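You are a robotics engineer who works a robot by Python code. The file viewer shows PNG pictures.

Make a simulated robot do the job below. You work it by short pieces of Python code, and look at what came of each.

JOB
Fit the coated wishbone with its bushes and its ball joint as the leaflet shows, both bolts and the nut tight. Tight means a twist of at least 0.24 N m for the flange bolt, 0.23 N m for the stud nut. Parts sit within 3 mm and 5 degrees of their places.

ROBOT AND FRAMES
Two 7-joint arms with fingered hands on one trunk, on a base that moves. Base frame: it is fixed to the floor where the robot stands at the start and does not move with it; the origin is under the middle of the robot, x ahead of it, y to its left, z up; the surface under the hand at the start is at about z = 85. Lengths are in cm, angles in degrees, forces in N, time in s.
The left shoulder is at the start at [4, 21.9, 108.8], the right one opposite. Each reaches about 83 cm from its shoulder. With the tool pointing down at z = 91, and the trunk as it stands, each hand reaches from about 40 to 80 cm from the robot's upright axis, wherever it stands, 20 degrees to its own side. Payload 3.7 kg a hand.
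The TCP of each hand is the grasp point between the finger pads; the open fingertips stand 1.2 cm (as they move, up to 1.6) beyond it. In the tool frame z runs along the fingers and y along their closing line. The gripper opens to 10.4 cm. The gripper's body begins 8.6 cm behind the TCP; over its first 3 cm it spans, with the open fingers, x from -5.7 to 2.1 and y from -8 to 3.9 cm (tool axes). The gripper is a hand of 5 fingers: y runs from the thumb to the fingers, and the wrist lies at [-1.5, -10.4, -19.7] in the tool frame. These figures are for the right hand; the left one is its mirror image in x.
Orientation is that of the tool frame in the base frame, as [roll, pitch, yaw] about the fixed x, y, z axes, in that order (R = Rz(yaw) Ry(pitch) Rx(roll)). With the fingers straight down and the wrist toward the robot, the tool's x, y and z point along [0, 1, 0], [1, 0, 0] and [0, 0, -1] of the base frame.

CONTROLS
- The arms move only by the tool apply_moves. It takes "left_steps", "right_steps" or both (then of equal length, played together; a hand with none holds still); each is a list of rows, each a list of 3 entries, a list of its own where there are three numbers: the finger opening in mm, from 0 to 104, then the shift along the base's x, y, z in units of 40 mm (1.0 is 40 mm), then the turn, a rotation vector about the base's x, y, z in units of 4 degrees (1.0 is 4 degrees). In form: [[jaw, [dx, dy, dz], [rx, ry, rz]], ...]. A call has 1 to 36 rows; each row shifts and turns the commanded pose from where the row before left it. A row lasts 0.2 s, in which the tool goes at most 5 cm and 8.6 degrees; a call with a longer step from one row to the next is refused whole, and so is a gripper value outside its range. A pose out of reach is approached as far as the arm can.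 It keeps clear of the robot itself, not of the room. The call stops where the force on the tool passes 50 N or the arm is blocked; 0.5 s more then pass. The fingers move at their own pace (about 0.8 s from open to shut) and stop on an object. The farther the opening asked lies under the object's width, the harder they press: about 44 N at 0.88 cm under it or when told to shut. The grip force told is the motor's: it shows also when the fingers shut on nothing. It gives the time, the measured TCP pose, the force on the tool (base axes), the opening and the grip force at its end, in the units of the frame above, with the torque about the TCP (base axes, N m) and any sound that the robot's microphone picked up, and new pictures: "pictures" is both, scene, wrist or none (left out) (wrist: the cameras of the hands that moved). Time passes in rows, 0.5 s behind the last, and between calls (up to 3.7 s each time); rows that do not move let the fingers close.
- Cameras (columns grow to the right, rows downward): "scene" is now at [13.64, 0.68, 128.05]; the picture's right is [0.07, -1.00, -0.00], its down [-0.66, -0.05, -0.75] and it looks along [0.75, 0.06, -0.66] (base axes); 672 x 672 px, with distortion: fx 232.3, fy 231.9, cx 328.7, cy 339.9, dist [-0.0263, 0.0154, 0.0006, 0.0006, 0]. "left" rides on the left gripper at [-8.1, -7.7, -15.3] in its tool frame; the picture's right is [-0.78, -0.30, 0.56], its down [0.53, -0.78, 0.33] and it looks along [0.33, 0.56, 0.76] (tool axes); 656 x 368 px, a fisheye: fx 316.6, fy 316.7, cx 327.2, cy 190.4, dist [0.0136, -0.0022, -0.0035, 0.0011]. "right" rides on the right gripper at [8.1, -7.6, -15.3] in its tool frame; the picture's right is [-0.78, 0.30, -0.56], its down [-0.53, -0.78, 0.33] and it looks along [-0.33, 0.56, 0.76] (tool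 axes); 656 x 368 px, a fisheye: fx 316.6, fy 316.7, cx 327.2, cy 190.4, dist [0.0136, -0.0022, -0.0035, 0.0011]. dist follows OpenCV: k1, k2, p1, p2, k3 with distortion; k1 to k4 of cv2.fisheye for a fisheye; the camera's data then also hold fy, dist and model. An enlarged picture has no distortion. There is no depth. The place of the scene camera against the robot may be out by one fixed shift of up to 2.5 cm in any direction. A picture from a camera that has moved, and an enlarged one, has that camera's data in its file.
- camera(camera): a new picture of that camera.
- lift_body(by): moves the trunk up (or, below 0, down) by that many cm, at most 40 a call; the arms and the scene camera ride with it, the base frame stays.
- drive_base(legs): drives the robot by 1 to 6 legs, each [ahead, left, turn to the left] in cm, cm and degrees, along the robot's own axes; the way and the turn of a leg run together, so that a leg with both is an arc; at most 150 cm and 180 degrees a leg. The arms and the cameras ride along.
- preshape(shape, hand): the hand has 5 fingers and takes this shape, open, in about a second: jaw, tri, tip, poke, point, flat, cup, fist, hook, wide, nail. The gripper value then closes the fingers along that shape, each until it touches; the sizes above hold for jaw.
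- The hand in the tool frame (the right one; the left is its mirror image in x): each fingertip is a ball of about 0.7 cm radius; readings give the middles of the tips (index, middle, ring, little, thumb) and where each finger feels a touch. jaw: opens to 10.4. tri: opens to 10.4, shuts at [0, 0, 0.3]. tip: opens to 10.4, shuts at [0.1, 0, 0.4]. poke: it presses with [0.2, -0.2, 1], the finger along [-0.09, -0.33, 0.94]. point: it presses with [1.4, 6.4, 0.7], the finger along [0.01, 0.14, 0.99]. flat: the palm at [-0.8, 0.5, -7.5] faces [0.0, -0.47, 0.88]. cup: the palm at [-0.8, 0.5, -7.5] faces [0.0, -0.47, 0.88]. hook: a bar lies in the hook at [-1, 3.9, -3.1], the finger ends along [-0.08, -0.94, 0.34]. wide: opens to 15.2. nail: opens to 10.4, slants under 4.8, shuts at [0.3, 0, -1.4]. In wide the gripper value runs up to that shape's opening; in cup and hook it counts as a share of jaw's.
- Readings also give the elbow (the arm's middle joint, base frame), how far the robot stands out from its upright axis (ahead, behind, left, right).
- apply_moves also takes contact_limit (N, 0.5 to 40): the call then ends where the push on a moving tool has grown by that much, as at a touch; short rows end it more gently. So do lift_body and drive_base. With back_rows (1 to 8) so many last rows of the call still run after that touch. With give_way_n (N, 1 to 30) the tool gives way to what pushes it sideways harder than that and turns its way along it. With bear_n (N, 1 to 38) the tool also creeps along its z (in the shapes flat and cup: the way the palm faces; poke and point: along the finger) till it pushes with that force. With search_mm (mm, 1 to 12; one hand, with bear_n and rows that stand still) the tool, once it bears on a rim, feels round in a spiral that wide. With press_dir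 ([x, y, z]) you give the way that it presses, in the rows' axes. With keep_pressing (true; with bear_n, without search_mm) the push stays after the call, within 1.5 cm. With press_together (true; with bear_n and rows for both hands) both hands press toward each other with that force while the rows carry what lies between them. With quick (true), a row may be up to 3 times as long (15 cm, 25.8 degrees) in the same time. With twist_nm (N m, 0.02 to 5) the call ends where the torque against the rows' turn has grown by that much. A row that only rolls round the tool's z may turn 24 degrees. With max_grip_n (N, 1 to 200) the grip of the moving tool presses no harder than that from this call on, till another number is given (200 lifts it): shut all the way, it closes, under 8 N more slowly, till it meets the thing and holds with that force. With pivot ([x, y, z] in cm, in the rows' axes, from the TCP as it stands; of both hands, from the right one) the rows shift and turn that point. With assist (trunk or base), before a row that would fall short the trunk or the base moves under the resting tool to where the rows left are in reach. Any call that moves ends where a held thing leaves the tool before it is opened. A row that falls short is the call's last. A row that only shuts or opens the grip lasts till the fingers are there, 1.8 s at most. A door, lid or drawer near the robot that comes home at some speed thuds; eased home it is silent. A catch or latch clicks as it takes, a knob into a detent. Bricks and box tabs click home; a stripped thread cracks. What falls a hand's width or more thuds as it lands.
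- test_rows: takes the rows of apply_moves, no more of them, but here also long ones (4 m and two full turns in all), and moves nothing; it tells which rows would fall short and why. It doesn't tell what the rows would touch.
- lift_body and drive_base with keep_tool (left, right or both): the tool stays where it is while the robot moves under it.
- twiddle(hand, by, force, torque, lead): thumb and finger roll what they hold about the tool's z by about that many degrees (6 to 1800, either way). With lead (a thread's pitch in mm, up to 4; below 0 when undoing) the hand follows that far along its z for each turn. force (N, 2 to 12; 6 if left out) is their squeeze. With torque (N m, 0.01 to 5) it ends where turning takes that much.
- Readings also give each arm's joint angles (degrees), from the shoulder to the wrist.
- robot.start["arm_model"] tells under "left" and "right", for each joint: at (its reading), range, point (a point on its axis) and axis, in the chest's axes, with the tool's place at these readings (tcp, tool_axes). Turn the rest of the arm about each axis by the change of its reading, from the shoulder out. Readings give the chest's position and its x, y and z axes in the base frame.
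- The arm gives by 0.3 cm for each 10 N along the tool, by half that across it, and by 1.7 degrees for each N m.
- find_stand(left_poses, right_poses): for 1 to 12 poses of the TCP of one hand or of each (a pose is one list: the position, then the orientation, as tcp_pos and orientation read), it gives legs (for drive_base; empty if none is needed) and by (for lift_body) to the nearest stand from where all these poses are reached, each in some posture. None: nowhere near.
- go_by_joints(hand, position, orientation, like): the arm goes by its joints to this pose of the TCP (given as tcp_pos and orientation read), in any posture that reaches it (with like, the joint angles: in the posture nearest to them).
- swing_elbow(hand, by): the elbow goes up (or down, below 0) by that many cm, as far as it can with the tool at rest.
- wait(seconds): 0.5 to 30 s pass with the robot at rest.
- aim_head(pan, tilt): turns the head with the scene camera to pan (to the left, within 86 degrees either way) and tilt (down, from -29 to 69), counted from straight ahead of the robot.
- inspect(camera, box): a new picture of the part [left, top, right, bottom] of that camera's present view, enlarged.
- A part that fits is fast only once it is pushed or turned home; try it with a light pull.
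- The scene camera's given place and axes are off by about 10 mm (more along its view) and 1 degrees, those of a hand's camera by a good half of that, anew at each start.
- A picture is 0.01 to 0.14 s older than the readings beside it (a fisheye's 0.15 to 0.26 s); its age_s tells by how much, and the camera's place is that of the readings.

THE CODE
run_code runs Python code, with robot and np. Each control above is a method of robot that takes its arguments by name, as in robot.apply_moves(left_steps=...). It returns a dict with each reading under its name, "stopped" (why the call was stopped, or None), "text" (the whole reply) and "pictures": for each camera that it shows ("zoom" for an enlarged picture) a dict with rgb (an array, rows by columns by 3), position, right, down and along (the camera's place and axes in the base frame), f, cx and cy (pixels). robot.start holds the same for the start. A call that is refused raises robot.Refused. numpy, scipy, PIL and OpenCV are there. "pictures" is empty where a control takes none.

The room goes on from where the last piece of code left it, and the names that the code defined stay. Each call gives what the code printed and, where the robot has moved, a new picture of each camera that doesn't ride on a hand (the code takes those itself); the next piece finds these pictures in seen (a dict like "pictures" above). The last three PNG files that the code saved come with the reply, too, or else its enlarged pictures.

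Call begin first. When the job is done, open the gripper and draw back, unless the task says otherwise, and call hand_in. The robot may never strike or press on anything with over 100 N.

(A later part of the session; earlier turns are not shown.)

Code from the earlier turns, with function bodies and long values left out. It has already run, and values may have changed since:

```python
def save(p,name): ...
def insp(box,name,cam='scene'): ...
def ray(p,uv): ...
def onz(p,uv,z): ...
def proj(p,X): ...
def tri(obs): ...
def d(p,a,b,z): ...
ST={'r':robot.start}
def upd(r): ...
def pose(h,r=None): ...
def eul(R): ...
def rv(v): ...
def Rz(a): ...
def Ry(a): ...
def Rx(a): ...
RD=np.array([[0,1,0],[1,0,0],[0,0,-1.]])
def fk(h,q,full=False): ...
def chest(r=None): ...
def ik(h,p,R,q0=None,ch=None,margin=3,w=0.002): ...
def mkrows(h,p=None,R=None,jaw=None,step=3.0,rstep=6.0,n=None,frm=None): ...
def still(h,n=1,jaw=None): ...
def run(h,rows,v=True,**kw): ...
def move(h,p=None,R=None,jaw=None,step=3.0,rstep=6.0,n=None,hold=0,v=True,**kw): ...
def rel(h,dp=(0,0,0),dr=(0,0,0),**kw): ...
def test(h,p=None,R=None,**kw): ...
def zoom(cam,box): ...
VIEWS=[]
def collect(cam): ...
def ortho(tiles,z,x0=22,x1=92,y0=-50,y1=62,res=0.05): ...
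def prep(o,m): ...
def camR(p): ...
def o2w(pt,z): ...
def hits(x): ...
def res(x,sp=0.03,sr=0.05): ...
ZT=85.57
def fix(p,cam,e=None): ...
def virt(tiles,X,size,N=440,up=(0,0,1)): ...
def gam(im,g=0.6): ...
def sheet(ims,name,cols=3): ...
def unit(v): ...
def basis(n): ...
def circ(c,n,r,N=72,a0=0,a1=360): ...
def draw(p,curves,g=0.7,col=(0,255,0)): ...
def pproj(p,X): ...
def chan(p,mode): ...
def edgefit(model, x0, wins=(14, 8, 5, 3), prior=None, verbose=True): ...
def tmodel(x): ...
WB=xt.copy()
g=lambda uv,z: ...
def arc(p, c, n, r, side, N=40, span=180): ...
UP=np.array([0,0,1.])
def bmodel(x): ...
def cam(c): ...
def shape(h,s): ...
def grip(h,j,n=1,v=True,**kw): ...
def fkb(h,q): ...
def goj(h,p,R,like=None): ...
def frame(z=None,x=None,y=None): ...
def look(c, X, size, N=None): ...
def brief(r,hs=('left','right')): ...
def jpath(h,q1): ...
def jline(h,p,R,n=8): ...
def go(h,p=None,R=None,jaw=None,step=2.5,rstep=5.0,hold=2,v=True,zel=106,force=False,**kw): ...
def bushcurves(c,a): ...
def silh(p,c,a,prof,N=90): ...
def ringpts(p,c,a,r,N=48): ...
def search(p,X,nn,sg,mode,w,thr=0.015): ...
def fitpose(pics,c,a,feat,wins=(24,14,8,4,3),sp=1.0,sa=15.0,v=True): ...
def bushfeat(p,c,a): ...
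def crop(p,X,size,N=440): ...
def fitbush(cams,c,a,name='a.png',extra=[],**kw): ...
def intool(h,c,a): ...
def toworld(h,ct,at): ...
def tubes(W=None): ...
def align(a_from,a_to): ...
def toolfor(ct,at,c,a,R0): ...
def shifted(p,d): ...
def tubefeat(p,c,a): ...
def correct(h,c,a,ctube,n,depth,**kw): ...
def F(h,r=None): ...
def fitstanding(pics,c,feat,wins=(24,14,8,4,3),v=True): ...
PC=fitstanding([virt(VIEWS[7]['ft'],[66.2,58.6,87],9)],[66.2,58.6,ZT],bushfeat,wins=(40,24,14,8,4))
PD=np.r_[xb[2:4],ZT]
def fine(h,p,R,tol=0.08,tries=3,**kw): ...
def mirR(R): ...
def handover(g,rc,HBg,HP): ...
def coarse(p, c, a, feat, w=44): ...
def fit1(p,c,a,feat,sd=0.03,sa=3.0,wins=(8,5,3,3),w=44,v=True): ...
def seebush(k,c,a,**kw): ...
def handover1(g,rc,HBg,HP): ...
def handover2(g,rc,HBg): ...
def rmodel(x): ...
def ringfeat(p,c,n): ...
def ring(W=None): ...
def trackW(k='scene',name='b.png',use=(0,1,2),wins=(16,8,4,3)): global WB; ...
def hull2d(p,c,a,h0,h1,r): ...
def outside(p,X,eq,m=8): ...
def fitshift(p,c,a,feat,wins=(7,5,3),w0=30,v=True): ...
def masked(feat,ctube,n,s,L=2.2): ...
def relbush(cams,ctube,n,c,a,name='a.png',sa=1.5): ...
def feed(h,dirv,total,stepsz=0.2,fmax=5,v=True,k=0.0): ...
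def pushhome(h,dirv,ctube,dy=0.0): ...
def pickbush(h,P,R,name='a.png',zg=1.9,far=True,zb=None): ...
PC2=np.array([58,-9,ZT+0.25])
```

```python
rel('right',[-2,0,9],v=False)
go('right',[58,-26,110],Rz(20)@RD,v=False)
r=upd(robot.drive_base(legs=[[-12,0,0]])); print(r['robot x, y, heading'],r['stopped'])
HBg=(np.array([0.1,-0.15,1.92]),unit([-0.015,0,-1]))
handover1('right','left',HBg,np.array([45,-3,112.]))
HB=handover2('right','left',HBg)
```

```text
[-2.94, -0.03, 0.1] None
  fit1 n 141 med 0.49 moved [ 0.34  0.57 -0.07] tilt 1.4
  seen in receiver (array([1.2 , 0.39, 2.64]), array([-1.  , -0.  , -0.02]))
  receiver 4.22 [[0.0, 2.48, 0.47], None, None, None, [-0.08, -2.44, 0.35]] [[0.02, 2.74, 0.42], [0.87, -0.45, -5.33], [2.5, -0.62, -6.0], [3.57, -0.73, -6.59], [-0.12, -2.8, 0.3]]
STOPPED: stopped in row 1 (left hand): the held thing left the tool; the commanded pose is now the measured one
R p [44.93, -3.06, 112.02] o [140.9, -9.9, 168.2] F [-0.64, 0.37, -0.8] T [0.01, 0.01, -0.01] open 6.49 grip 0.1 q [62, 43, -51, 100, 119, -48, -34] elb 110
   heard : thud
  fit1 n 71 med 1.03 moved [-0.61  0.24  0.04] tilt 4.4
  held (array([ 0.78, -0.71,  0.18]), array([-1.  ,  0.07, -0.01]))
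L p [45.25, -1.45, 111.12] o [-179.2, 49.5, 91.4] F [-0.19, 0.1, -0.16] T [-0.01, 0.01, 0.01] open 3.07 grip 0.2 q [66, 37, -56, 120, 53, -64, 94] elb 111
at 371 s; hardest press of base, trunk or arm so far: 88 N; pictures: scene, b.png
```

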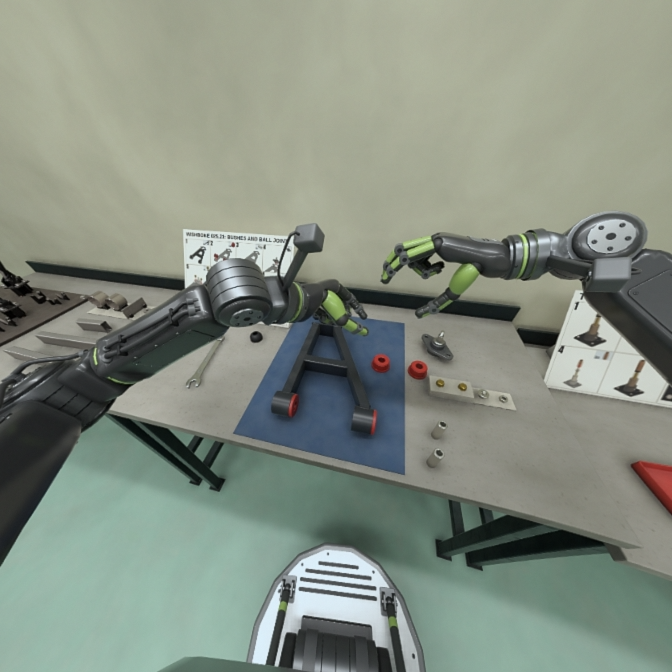

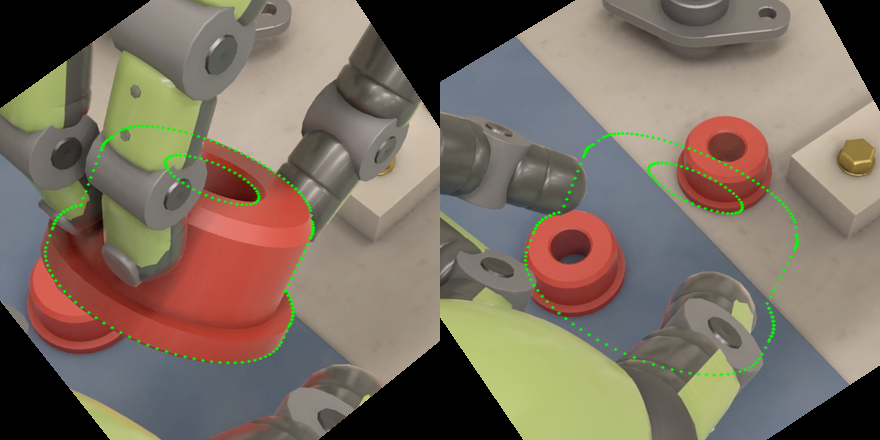

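```python
go('left',[46,22,110],Rx(-20)@RD,jaw=76,v=False)
go('right',[48,-22,112],Rz(20)@RD,v=False)
trackW()
S=cam('scene'); P1=onz(S,(418,369),ZT+1.3); P1[2]=ZT; print(P1)
P1,a1,im1=seebush('scene',P1,UP,sa=10,sd=0.1); print(P1,a1)
PC2,a2,im2=seebush('scene',PC2,UP,sa=10,sd=0.1); print(PC2,a2)
a_=virt(VIEWS[7]['ft'],[55,-27,87],34,600); 
z=look('scene',[55,-27,87],36,S); b_=crop(z,[55,-27,87],34,600)
o1,_=ortho(VIEWS[7]['ft'],ZT,42,72,-46,-4,0.07); o2,_=ortho([z],ZT,42,72,-46,-4,0.07)
sheet([o1,o2],'a.png',2); sheet([im1,im2],'c.png',2)
```

```text
wishbone [41.4  15.52 88.61 -8.46] change [-0.04 -0.02  0.04] med 0.71
[ 56.51 -19.46  85.57]
  fit1 n 212 med 0.51 moved [-0.56  0.19  0.31] tilt 0.4
[ 55.95 -19.27  85.88] [-0.01  0.    1.  ]
  fit1 n 214 med 0.49 moved [-0.74  0.04  0.47] tilt 0.6
[57.26 -8.96 86.29] [-0.01  0.    1.  ]
at 380 s; hardest press of base, trunk or arm so far: 88 N; pictures: scene, b.png, a.png, c.png
```

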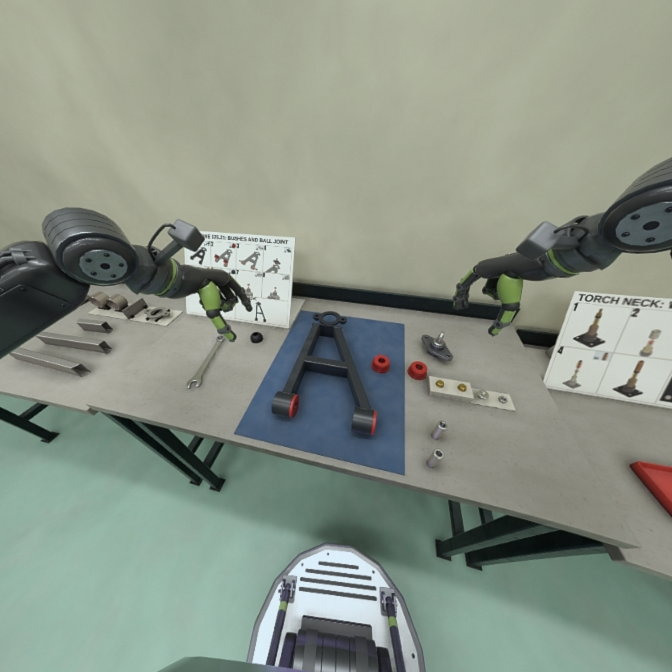

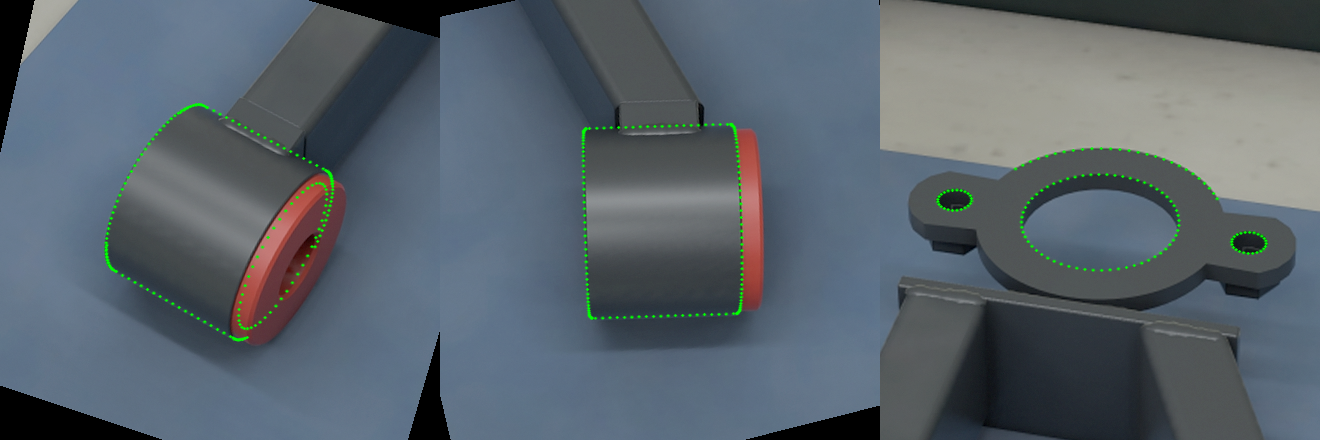

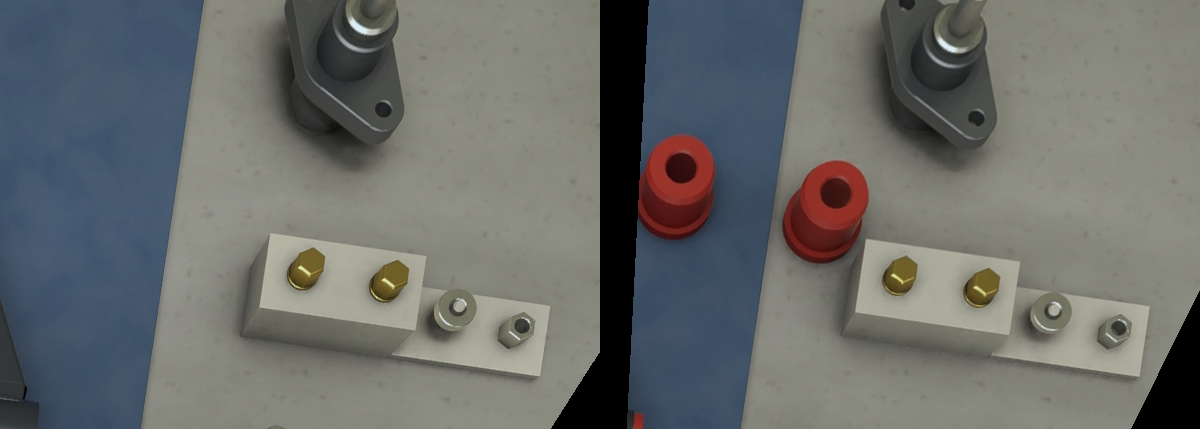

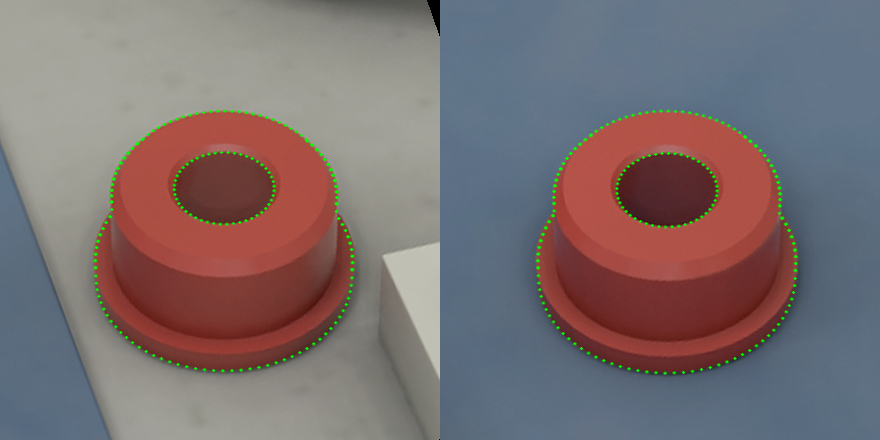

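```python
def handover2(g,rc,HBg,hh=0.95):
    sx=-1 if g=='right' else 1; want=np.array([-hh*sx,0,0.38]); Rr=pose(rc)[1]
    c0,a0=toworld(g,*HBg); c,a,im1=seebush(rc,c0,a0,sd=0.1); print('  seen in receiver',intool(rc,c,a)); assert np.linalg.norm(c-c0)<1.0
    tgt=c-Rr@want
    r=move(rc,tgt,Rr,step=0.8,hold=2,contact_limit=3,v=False); assert not r.get('stopped')
    fine(rc,tgt,Rr,tol=0.12,tries=2,contact_limit=3)
    c,a,im2=seebush(rc,c,a,sd=0.1); print('  between fingers',intool(rc,c,a))
    grip(rc,58,v=False); r=grip(rc,30,max_grip_n=16,v=False); r=upd(robot.wait(seconds=1)); print('  receiver',r[rc+'_opening'],r.get(rc+'_touch'),r[rc+'_fingertips'][0],r[rc+'_fingertips'][4],F(rc))
    c,a,im3=seebush(rc,c,a,sd=0.1); print('  gripped',intool(rc,c,a)); sheet([im1,im2,im3],'b.png')
    return c,a
def handover3(g,rc,c,a):
    grip(g,44,v=False); r=upd(robot.wait(seconds=1)); print('  giver loose',r[g+'_opening'],r.get(g+'_touch'),'receiver',r[rc+'_opening'],r.get(rc+'_touch'))
    grip(g,62,v=False)
    p,R=pose(g); move(g,p-R[:,2]*7,R,step=1.2,hold=2,contact_limit=4,v=False)
    c,a,im2=seebush(rc,c,a,sd=0.1,sa=10); print('  held',intool(rc,c,a)); brief(ST['r'],rc); sheet([im2],'c.png',1)
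    return intool(rc,c,a)
HBg=pickbush('right',np.array([57.8,-9,ZT+0.25]),Rz(10)@RD,zb=ZT+0.25)
HBg=(np.array([HBg[0][0]-0.1,-0.12,1.92]),unit(HBg[1]+[0,0,-1]))
go('right',[50,-12,108],Rz(25)@RD,v=False)
handover1('right','left',HBg,np.array([45,-3,109.]))
c,a=handover2('right','left',HBg)
```

```text
fit1 n 221 med 0.26 moved [-0.26 -0.05  0.11] tilt 0.1
  bush at [57.58 -9.08 85.82]
R p [57.63, -9.15, 87.75] o [-180.0, -0.2, 100.4] F [0.02, -0.13, -0.14] T [-0.01, 0.02, -0.03] open 6.74 grip 0.1 q [68, 28, -81, 82, 43, -60, 52] elb 110
[[0.78, 2.14, 0.36], [-0.86, 2.19, 0.43], None, None, [-0.07, -2.22, 0.33]] 3.83
R p [57.39, -9.09, 96.84] o [179.9, -0.2, 100.4] F [-0.17, 0.24, -0.23] T [0.01, -0.01, -0.01] open 3.79 grip 14.8 q [76, 29, -77, 87, 50, -70, 50] elb 115
   right_touch : [[0.82, 2.2, 0.32], [-0.84, 2.22, 0.46], None, None, [-0.13, -2.23, 0.28]]
  fit1 n 201 med 0.67 moved [-0.03  0.18  0.18] tilt 2.4
in tool (array([ 0.18, -0.08,  1.72]), array([ 0.03, -0.02, -1.  ]))
  fit1 n 123 med 1.11 moved [0.27 0.78 0.14] tilt 4.2
  seen in receiver (array([0.92, 0.2 , 2.23]), array([-1.  ,  0.05,  0.06]))
  fit1 n 155 med 0.70 moved [-0.21 -0.01  0.26] tilt 3.0
  between fingers (array([ 0.75, -0.24,  0.21]), array([-1.  ,  0.06,  0.  ]))
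  receiver 3.81 [[-0.12, 2.23, 0.44], None, None, None, [0.03, -2.31, 0.31]] [-0.13, 2.62, 0.36] [0.01, -2.81, 0.35] [ 0.75 -1.4   1.16]
  fit1 n 125 med 0.51 moved [ 0.09  0.05 -0.05] tilt 3.4
  gripped (array([ 0.88, -0.08,  0.1 ]), array([-1.  , -0.  ,  0.01]))
at 411 s; hardest press of base, trunk or arm so far: 88 N; pictures: scene, a.png, b.png
```

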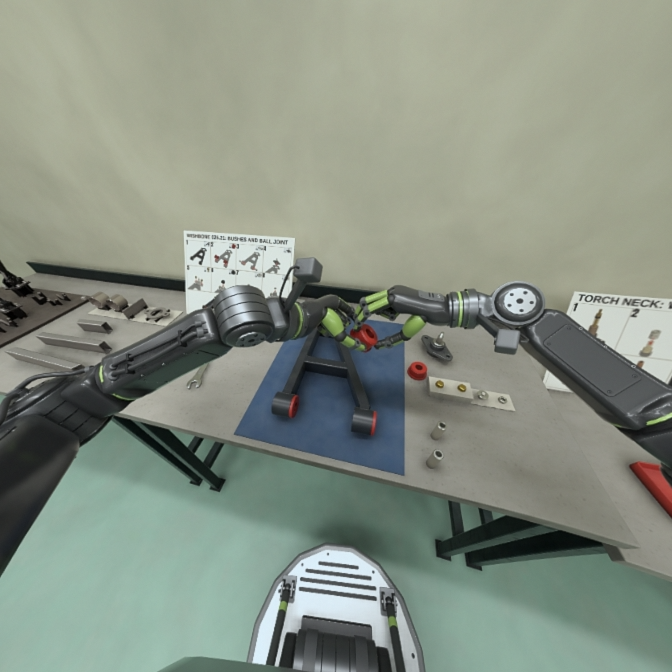

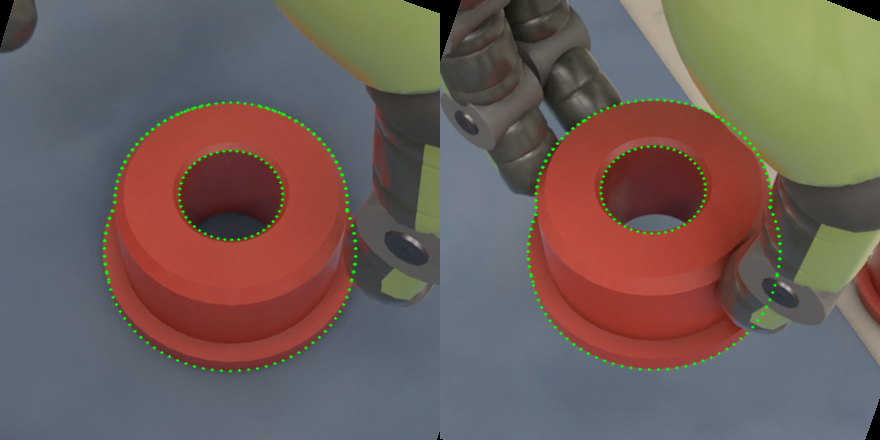

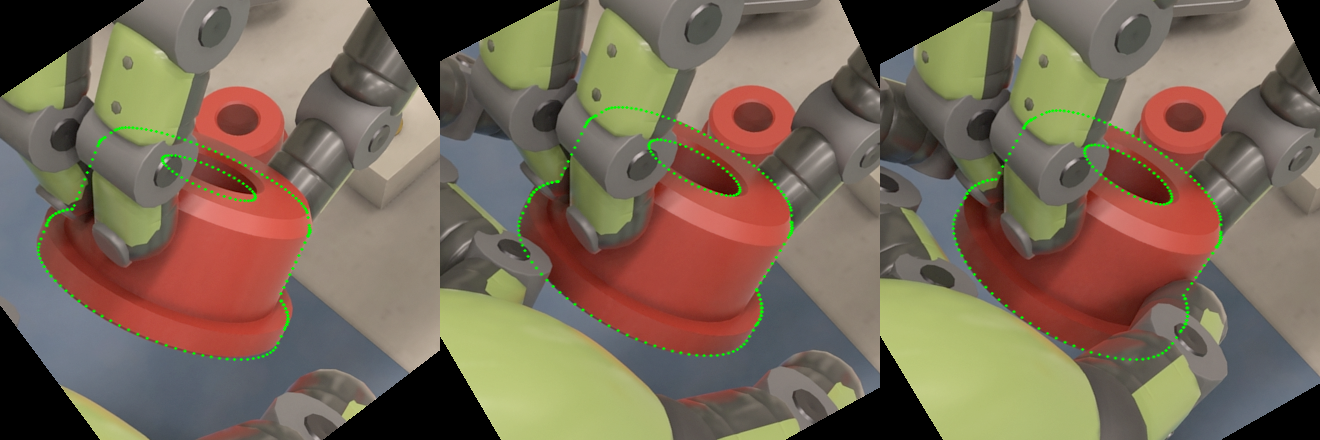

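```python
HB=handover3('right','left',c,a)
```

```text
giver loose 4.35 None receiver 3.96 [[0.05, 2.13, 0.41], None, None, None, [0.19, -2.47, 0.28]]
  fit1 n 188 med 0.50 moved [-0.01  0.26 -0.07] tilt 1.1
  held (array([ 0.96, -0.22, -0.14]), array([-1.  , -0.01,  0.03]))
L p [45.15, -1.36, 108.3] o [178.4, 49.4, 87.9] F [0.01, 0.01, -0.02] T [-0.01, 0.03, -0.02] open 3.98 grip 6.7 q [61, 38, -57, 120, 49, -59, 91] elb 109
   left_touch : [[0.06, 2.01, 0.45], None, None, None, [0.12, -2.38, 0.19]]
at 418 s; hardest press of base, trunk or arm so far: 88 N; pictures: scene, c.png
```

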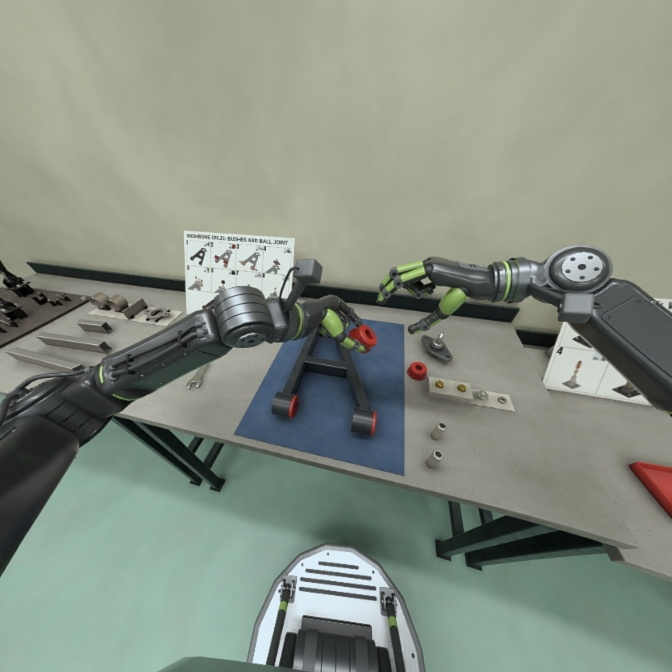

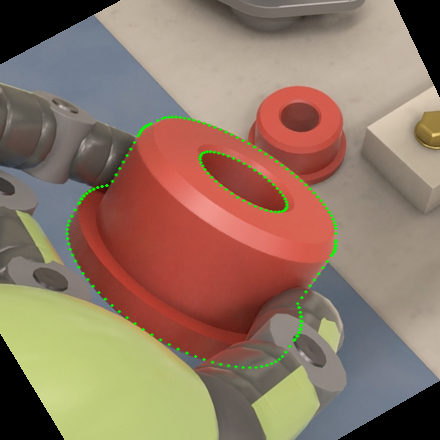

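```python
INB={(0,-1),(1,-1)}   # (tube, side along n) that hold a bush
def tubefeat(p,c,a):
    cL,cR,_=tubes(); i=0 if np.linalg.norm(c-cL)<np.linalg.norm(c-cR) else 1
    X,nn=silh(p,c,a,[(-2.2,2.74),(-2.14,2.8),(2.14,2.8),(2.2,2.74)]); k=X[:,2]>ZT+1.0; out=[]
    v=unit(p['position']-c)@a; sv=1 if v>0 else -1
    if (i,sv) in INB:
        k&=outside(p,X,hull2d(p,c,a,sv*2.2,sv*2.68,2.63),2)
        Xf,nf=silh(p,c,a*sv,[(2.2,2.63),(2.68,2.63)]); kf=Xf[:,2]>ZT+0.8; out.append((Xf[kf],nf[kf],-1,'r'))
        if abs(v)>0.25: out.append(ringpts(p,c+a*sv*2.6,a,1.0)+(1,'g'))
    elif abs(v)>0.2: out.append(ringpts(p,c+a*2.2*sv,a,2.4)+(1,'g'))
    out.append((X[k],nn[k],0,'g'))
    return out
HB=(np.array([1.03,-0.16,0.02]),unit([-1,-0.01,0.03]))
cL,cR,nT=tubes(); uF=np.cross(nT,UP)
go('right',[52,-14,106],Rz(35)@RD,v=False)
p,R=toolfor(*HB,cL+nT*(2.2+2.65+1.3),-nT,Rz(WB[3])@RD)
go('left',p+[0,0,9],R,v=False)
move('left',p+[0,0,0.15],R,step=1.5,hold=2,contact_limit=4)
go('right',[49,-10,101],Rz(45)@RD)
c,a=relbush(['left','right','scene'],cL,nT,*toworld('left',*HB),sa=3); print(intool('left',c,a))
```

```text
L p [42.28, 20.61, 88.75] o [179.8, 1.9, 82.1] F [-0.13, -0.48, 0.04] T [0.03, -0.01, 0.03] open 3.98 grip 6.8 q [55, 60, -74, 122, 36, -64, 61] elb 111
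   left_touch : [[0.09, 2.11, 0.47], None, None, None, [0.0, -2.38, 0.24]]
R p [48.74, -10.02, 100.81] o [179.9, 0.0, 134.7] F [0.06, 0.2, -0.33] T [-0.02, 0.05, 0.0] open 6.23 grip 0.1 q [78, 43, -74, 103, 74, -63, 15] elb 116
   left_touch : [[0.17, 2.12, 0.39], None, None, None, [0.13, -2.47, 0.32]]
  shift [ 0.03 -0.02  0.01] n 205 med 1.13
  shift [ 0.06 -0.02 -0.01] n 256 med 1.53
  shift [ 0.02 -0.03  0.  ] n 235 med 1.59
  fit n 263 med px 0.96 c [42.33 21.72 88.48] a [-0.167, -0.986, 0.013]
  tip offset: fwd -0.05 up -0.09 depth -1.42 | axis dev fwd -1.1 up 0.8 deg
(array([ 1.11, -0.09,  0.25]), array([-1.  , -0.03,  0.02]))
at 431 s; hardest press of base, trunk or arm so far: 88 N; pictures: scene, a.png
```

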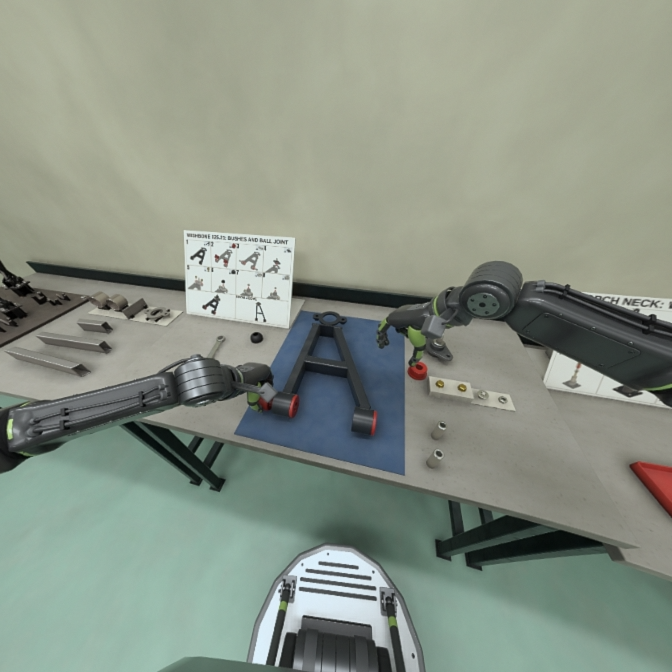

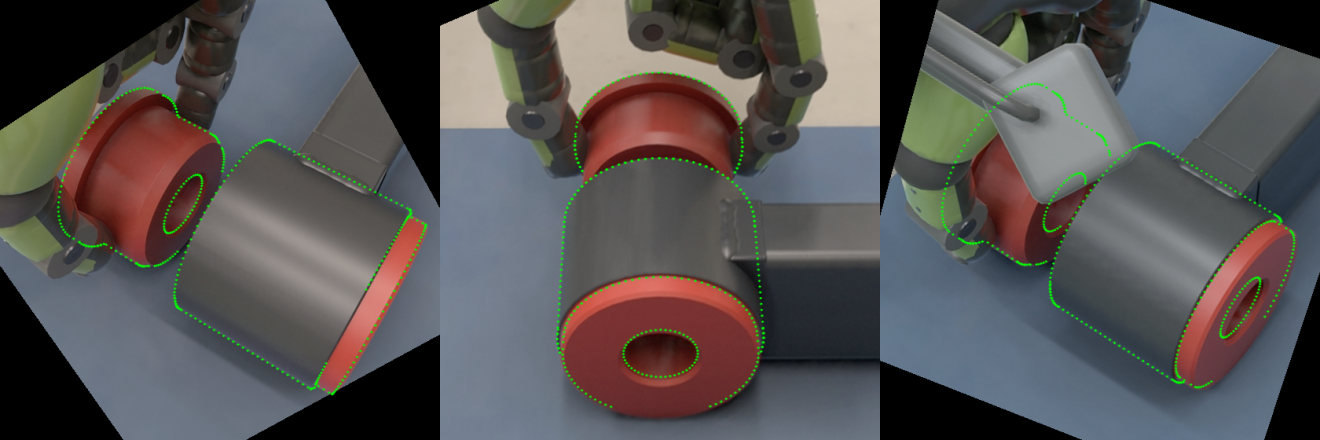

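```python
def insert(h,cams,ctube,c,a):
    s=np.sign(a@nT); HB_=intool(h,c,a)
    correct(h,c,a,ctube,nT,-0.5,v=False)
    for i in range(3):
        c,a=relbush(cams,ctube,nT,*toworld(h,*HB_),sa=1.0)
        e=c+a*2.65-ctube; e=e-nT*(e@nT)-UP*0.03
        if np.linalg.norm(e)<0.1: break
        rel(h,-e*0.9,hold=3,v=False)
    r=feed(h,nT*s,1.8,fmax=3.0,k=0.1)
    return relbush(cams,ctube,nT,*toworld(h,*HB_),sa=4,name='b.png')
c,a=insert('left',['left','right','scene'],cL,c,a)
```

```text
shift [0.09 0.1  0.05] n 210 med 1.23
  shift [0.16 0.06 0.08] n 256 med 0.73
  shift [-0.01 -0.06 -0.03] n 195 med 1.04
  fit n 168 med px 0.75 c [42.2  20.78 88.76] a [-0.146, -0.989, 0.028]
  tip offset: fwd 0.02 up 0.23 depth -0.47 | axis dev fwd 0.1 up 1.6 deg
  shift [0.03 0.08 0.02] n 212 med 1.32
  shift [0.18 0.05 0.07] n 258 med 0.84
  shift [-0.   -0.04 -0.01] n 201 med 1.13
  fit n 153 med px 0.49 c [42.22 20.78 88.54] a [-0.143, -0.99, -0.003]
  tip offset: fwd 0.04 up -0.08 depth -0.47 | axis dev fwd 0.2 up -0.2 deg
  shift [0.23 0.01 0.12] n 210 med 1.07
  shift [0.17 0.05 0.07] n 258 med 0.69
  shift [-0.01 -0.07 -0.03] n 201 med 0.93
  fit n 167 med px 0.48 c [42.13 20.83 88.66] a [-0.143, -0.99, 0.001]
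  tip offset: fwd -0.05 up 0.06 depth -0.51 | axis dev fwd 0.3 up 0.1 deg
  d 0.05 (-0.03 -0.28) F -0.2 (0.2 -0.0) grip 7.0 3.98 
  d 0.13 (-0.09 -0.22) F -0.2 (0.1 -0.3) grip 6.8 3.98 
  d 0.59 (0.02 -0.17) F -0.1 (0.1 0.2) grip 7.0 3.99 
  d 0.79 (0.03 -0.19) F 0.0 (-0.3 0.0) grip 7.6 3.9 
  d 0.88 (-0.07 -0.17) F -1.1 (-1.3 0.6) grip 7.1 3.87 
  d 0.99 (0.02 -0.14) F -1.6 (0.1 1.0) grip 7.4 3.8 
  d 1.20 (-0.11 -0.03) F -1.2 (0.4 -0.2) grip 6.8 3.95 
  d 1.48 (-0.01 -0.05) F -2.9 (-0.1 0.0) grip 15.8 3.77 
  d 1.51 (-0.06 -0.08) F -4.9 (1.2 0.0) grip 15.9 3.72 
  shift [ 0.14 -0.11  0.04] n 242 med 1.12
  shift [ 0.21 -0.03  0.  ] n 258 med 1.05
  shift [ 0.   -0.06 -0.02] n 201 med 1.10
  fit n 98 med px 0.21 c [42.04 19.33 88.8 ] a [-0.187, -0.98, -0.065]
  tip offset: fwd -0.04 up 0.02 depth 0.98 | axis dev fwd -2.3 up -3.7 deg
at 445 s; hardest press of base, trunk or arm so far: 88 N; pictures: scene, a.png, b.png
```

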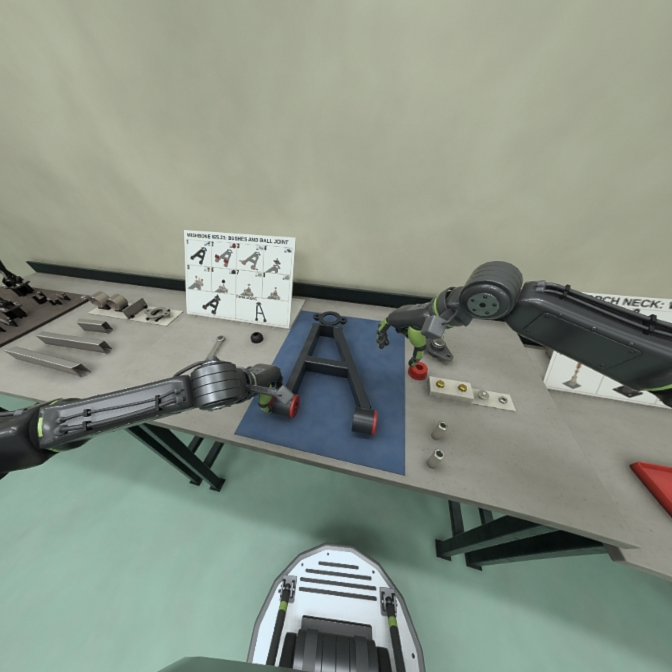

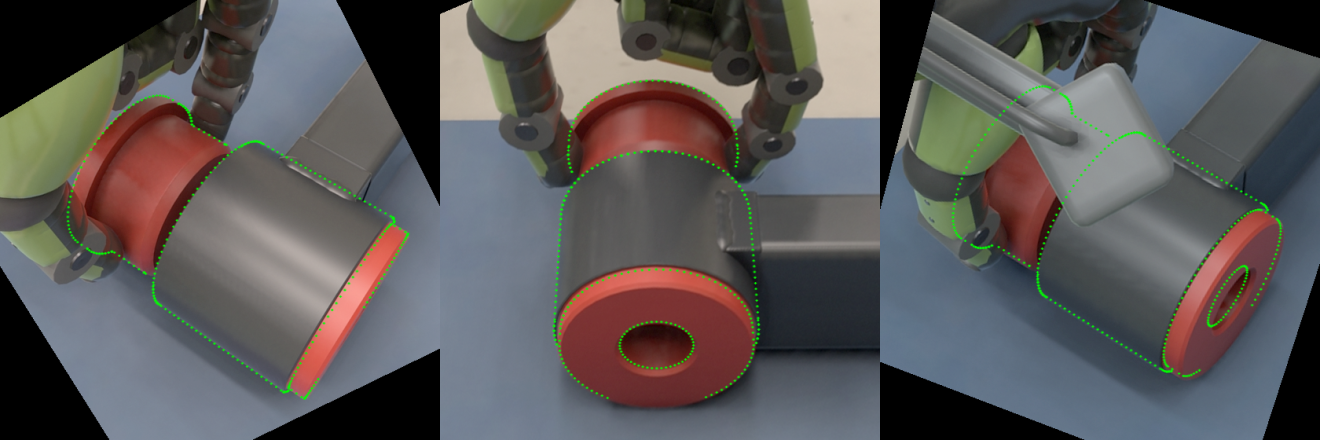

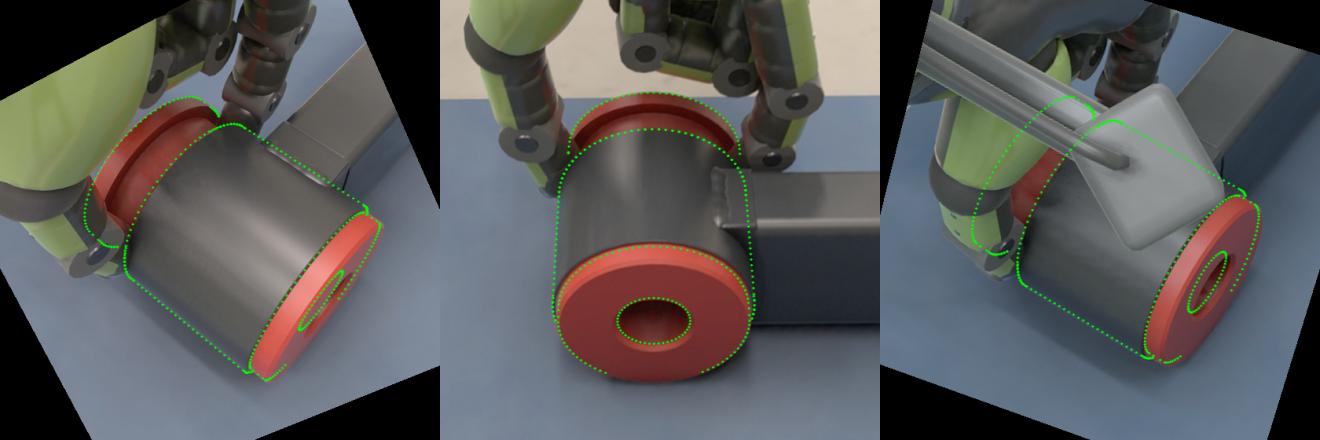

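```python
print(pushhome('left',-nT,cL,-0.1))
c,a=relbush(['left','right','scene'],cL,nT,cL+nT*2.68,-nT)
```

```text
F 0.2 ;  F -0.2 ;  F -0.4 ;  F -0.1 ;  F -0.6 ;  F -0.5 ;  F -0.2 ;  F -1.0 ;  F -3.8 ;  F -7.5 snap;
['snap']
  shift [ 0.05 -0.01  0.02] n 213 med 0.97
  shift [ 0.25 -0.03  0.01] n 258 med 0.55
  shift [ 0.01 -0.05 -0.01] n 202 med 1.24
  fit n 92 med px 0.40 c [41.75 18.22 88.63] a [-0.141, -0.99, 0.01]
  tip offset: fwd -0.04 up 0.05 depth 2.13 | axis dev fwd 0.4 up 0.6 deg
at 460 s; hardest press of base, trunk or arm so far: 88 N; pictures: scene, a.png
```

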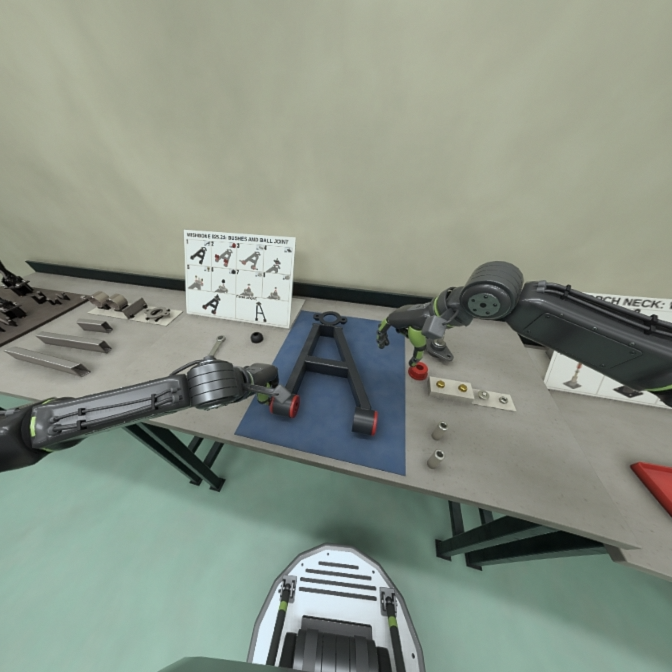

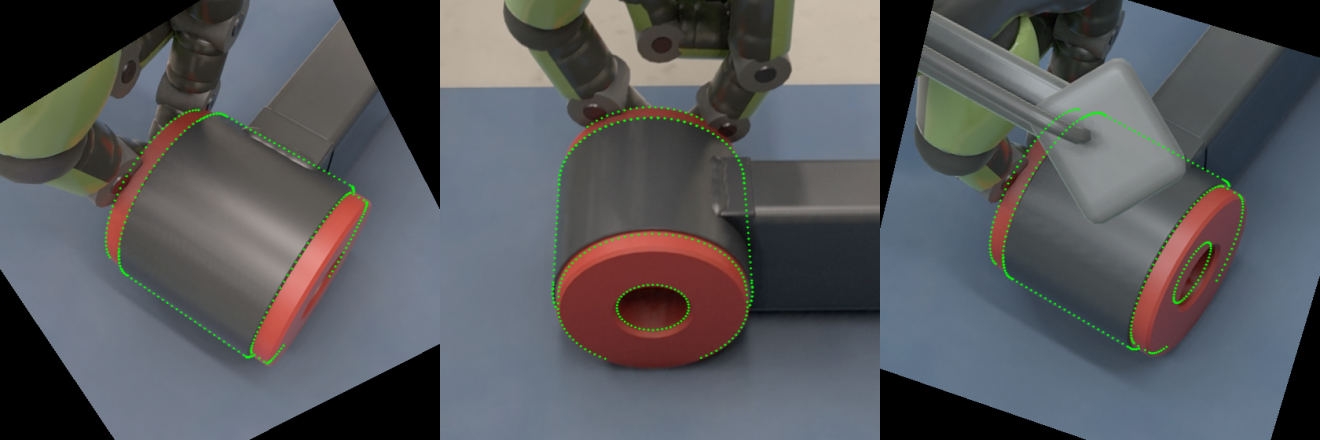

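```python
INB.add((0,1))
rel('left',nT*1.2,step=0.6,v=False); rel('left',[0,0,12],v=False)
go('left',[44,20,110],Rx(-20)@RD,jaw=76,v=False)
go('right',[52,-16,106],Rz(-20)@RD,v=False)
HBg=pickbush('right',np.array([56.25,-19.4,ZT]),Rz(-45)@RD)
HBg=(np.array([HBg[0][0]-0.1,-0.12,1.9]),unit(HBg[1]+[0,0,-1]))
go('right',[50,-14,108],Rz(25)@RD,v=False)
handover1('right','left',HBg,np.array([45,-3,109.]))
c,a=handover2('right','left',HBg)
```

```text
STOPPED: stopped in row 3 (left hand): the held thing left the tool; the commanded pose is now the measured one
L p [42.09, 19.47, 88.75] o [179.8, 1.1, 83.1] F [-1.3, -0.8, -0.2] T [-0.03, -0.07, -0.01] open 2.0 grip 0.0 q [55, 58, -75, 123, 34, -67, 64] elb 111
  fit1 n 220 med 0.51 moved [0.14 0.17 0.11] tilt 0.1
  bush at [ 56.39 -19.29  85.57]
R p [56.39, -19.17, 87.67] o [180.0, 0.2, 45.4] F [-0.14, 0.21, -0.09] T [0.04, 0.03, -0.01] open 6.97 grip 0.0 q [70, 28, -83, 80, 36, -90, 99] elb 111
[[0.63, 1.94, 0.34], [-0.9, 2.17, 0.4], None, None, [-0.05, -2.39, 0.32]] 3.82
R p [56.47, -19.27, 96.69] o [180.0, 0.2, 45.4] F [0.1, -0.1, -0.18] T [0.02, -0.02, -0.01] open 3.6 grip 10.6 q [78, 30, -79, 86, 42, -99, 96] elb 115
   right_touch : [[0.65, 1.87, 0.41], [-0.91, 2.09, 0.53], None, None, [-0.01, -2.39, 0.31]]
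  fit1 n 185 med 0.69 moved [-0.3   0.14 -0.28] tilt 2.1
in tool (array([-0.11, -0.39,  2.18]), array([-0.04,  0.  , -1.  ]))
  fit1 n 158 med 0.54 moved [-0.05  0.98 -0.09] tilt 0.9
  seen in receiver (array([1.21, 0.03, 2.46]), array([-1.  ,  0.01, -0.01]))
  fit1 n 160 med 0.60 moved [ 0.05 -0.2   0.06] tilt 0.4
  between fingers (array([ 0.66, -0.02,  0.34]), array([-1.  ,  0.01, -0.  ]))
  receiver 3.71 [[0.05, 2.13, 0.47], None, None, None, [-0.04, -2.33, 0.4]] [-0.14, 2.47, 0.37] [-0.15, -2.73, 0.26] [ 1.52 -1.56  1.94]
  fit1 n 142 med 0.73 moved [-0.24  0.12 -0.1 ] tilt 1.2
  gripped (array([ 0.87, -0.29,  0.32]), array([-1.  ,  0.02,  0.01]))
at 505 s; hardest press of base, trunk or arm so far: 88 N; pictures: scene, a.png, b.png
```

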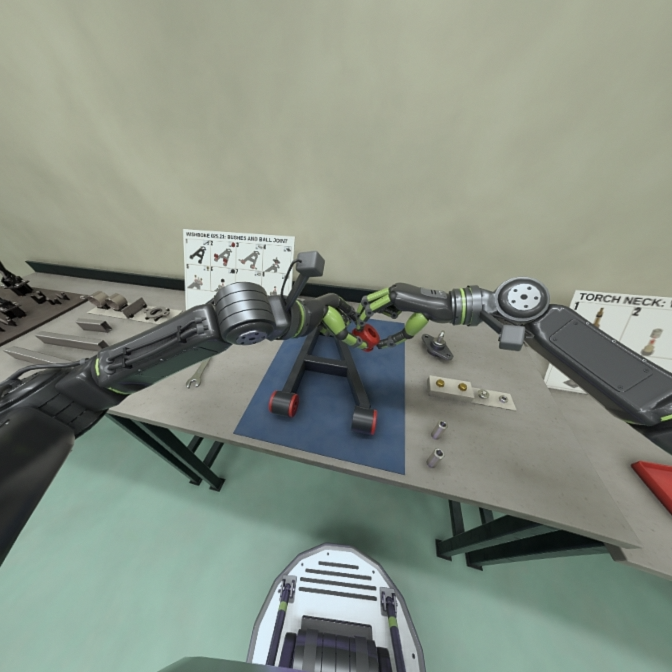

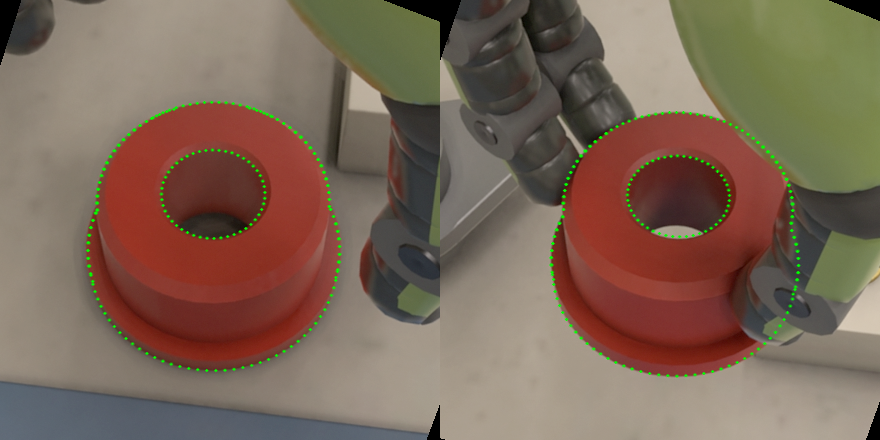

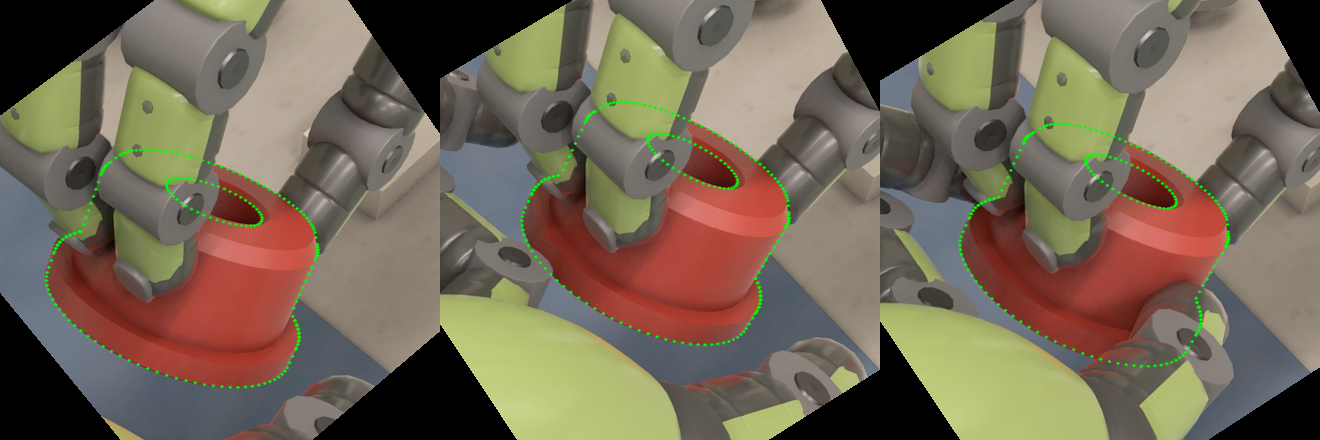

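```python
T=[];C_=[]
for i in range(5):
    r=upd(robot.wait(seconds=0.5)); T.append([r['left_touch'][0],r['left_touch'][4]]); C_.append([r['left_fingertips'][0],r['left_fingertips'][4]])
print(np.mean(T,0),np.mean(C_,0),r['left_grip_force'],F('left'))
pics=[crop(look(k,c+a*1.3,11),c+a*1.3,9) for k in ('scene','right')]
p,R=pose('left')
sheet([draw(pp,[np.array([p+R@np.array(t) for t in np.mean(T,0)]),circ(c,a,2.63)]) for pp in pics],'a.png',2)
```

```text
[[ 0.02  2.1   0.49]
 [-0.02 -2.27  0.4 ]] [[-0.1   2.41  0.45]
 [-0.15 -2.73  0.26]] 15.7 [ 2.33 -1.5   2.25]
at 507 s; hardest press of base, trunk or arm so far: 88 N; pictures: scene, a.png
```

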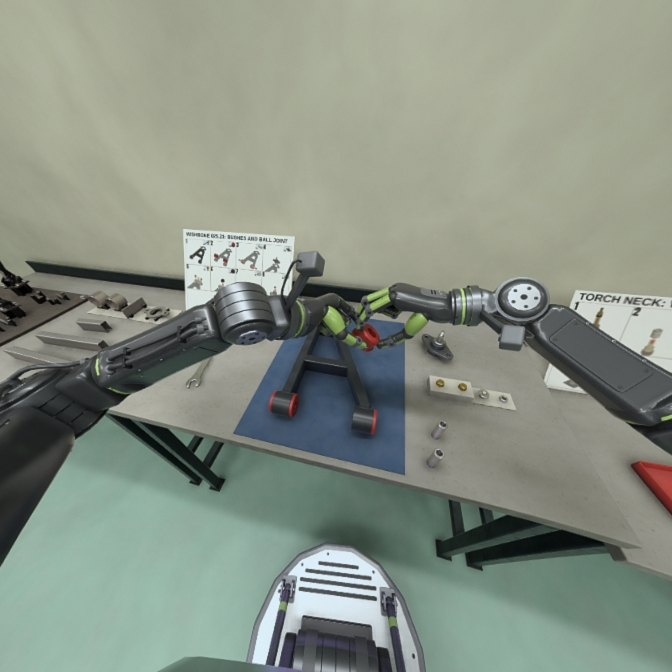

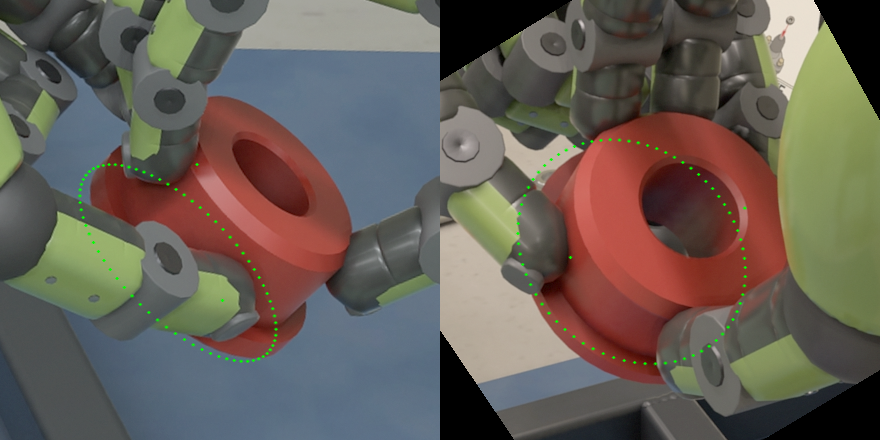

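```python
grip('left',58,v=False)
p,R=pose('left'); move('left',p+R@np.array([-0.2,0.0,0.15]),R,hold=3,v=False)
r=grip('left',30,max_grip_n=16,v=False); r=upd(robot.wait(seconds=1)); t=r['left_touch']; print(t,r['left_fingertips'][0],r['left_fingertips'][4],R.T@F('left'))
c,a,im=seebush('left',c,a,sd=0.1); print(intool('left',c,a))
assert t[0] is not None and t[4] is not None and t[0][1]-t[4][1]<4.68 and abs((R.T@F('left'))[2])<1.5
HB=handover3('right','left',c,a)
```

```text
[[0.02, 2.17, 0.49], None, None, None, [-0.01, -2.27, 0.42]] [-0.05, 2.56, 0.36] [-0.09, -2.81, 0.28] [-0.53  1.14 -0.08]
  fit1 n 127 med 0.44 moved [ 0.09 -0.1  -0.  ] tilt 0.6
(array([ 1.02, -0.13,  0.44]), array([-1.  ,  0.01,  0.02]))
  giver loose 4.48 [None, None, None, None, [-0.01, -2.45, 0.26]] receiver 3.9 [[0.02, 2.14, 0.55], None, None, None, [-0.11, -2.33, 0.43]]
  fit1 n 190 med 0.49 moved [-0.06  0.04 -0.12] tilt 1.4
  held (array([ 1.12, -0.19,  0.46]), array([-1.  , -0.  ,  0.03]))
L p [45.02, -1.68, 108.46] o [-178.9, 49.7, 91.6] F [-0.18, 0.04, 0.18] T [-0.03, 0.0, -0.01] open 3.79 grip 7.4 q [64, 38, -60, 120, 49, -60, 96] elb 110
   left_touch : [[0.09, 2.07, 0.51], None, None, None, [0.06, -2.38, 0.48]]
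at 519 s; hardest press of base, trunk or arm so far: 88 N; pictures: scene, c.png
```

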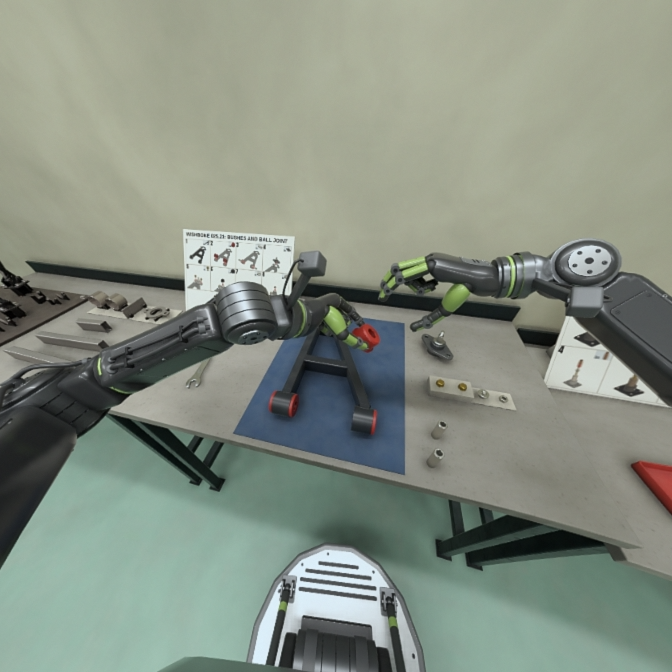

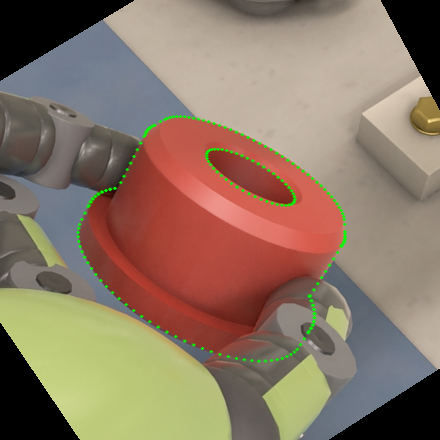

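```python
HB=(np.array([1.14,-0.16,0.55]),unit([-1,-0.0,0.03]))
go('right',[46,-29,103],Rz(42)@RD,v=False)
p,R=toolfor(*HB,cR+nT*(2.2+2.65+1.3),-nT,Rz(WB[3])@RD)
go('left',p+[0,0,9],R,v=False)
move('left',p+[0,0,0.15],R,step=1.5,hold=2,contact_limit=4)
c,a=relbush(['left','right'],cR,nT,*toworld('left',*HB),sa=3); print(intool('left',c,a))
```

```text
L p [39.37, 1.7, 89.36] o [179.9, 1.6, 81.7] F [0.01, -0.18, -0.07] T [0.0, -0.02, 0.0] open 3.82 grip 7.5 q [69, 27, -91, 119, 31, -85, 86] elb 110
   left_touch : [[0.09, 1.94, 0.51], None, None, None, [0.04, -2.47, 0.39]]
  shift [0.19 0.03 0.09] n 192 med 0.78
  shift [ 0.11 -0.    0.01] n 260 med 1.32
  fit n 225 med px 0.63 c [39.47  2.86 88.9 ] a [-0.148, -0.989, 0.021]
  tip offset: fwd -0.05 up 0.34 depth -1.23 | axis dev fwd -0.1 up 1.2 deg
(array([ 1.17, -0.07,  0.43]), array([-1.  , -0.  ,  0.01]))
at 532 s; hardest press of base, trunk or arm so far: 88 N; pictures: scene, a.png
```

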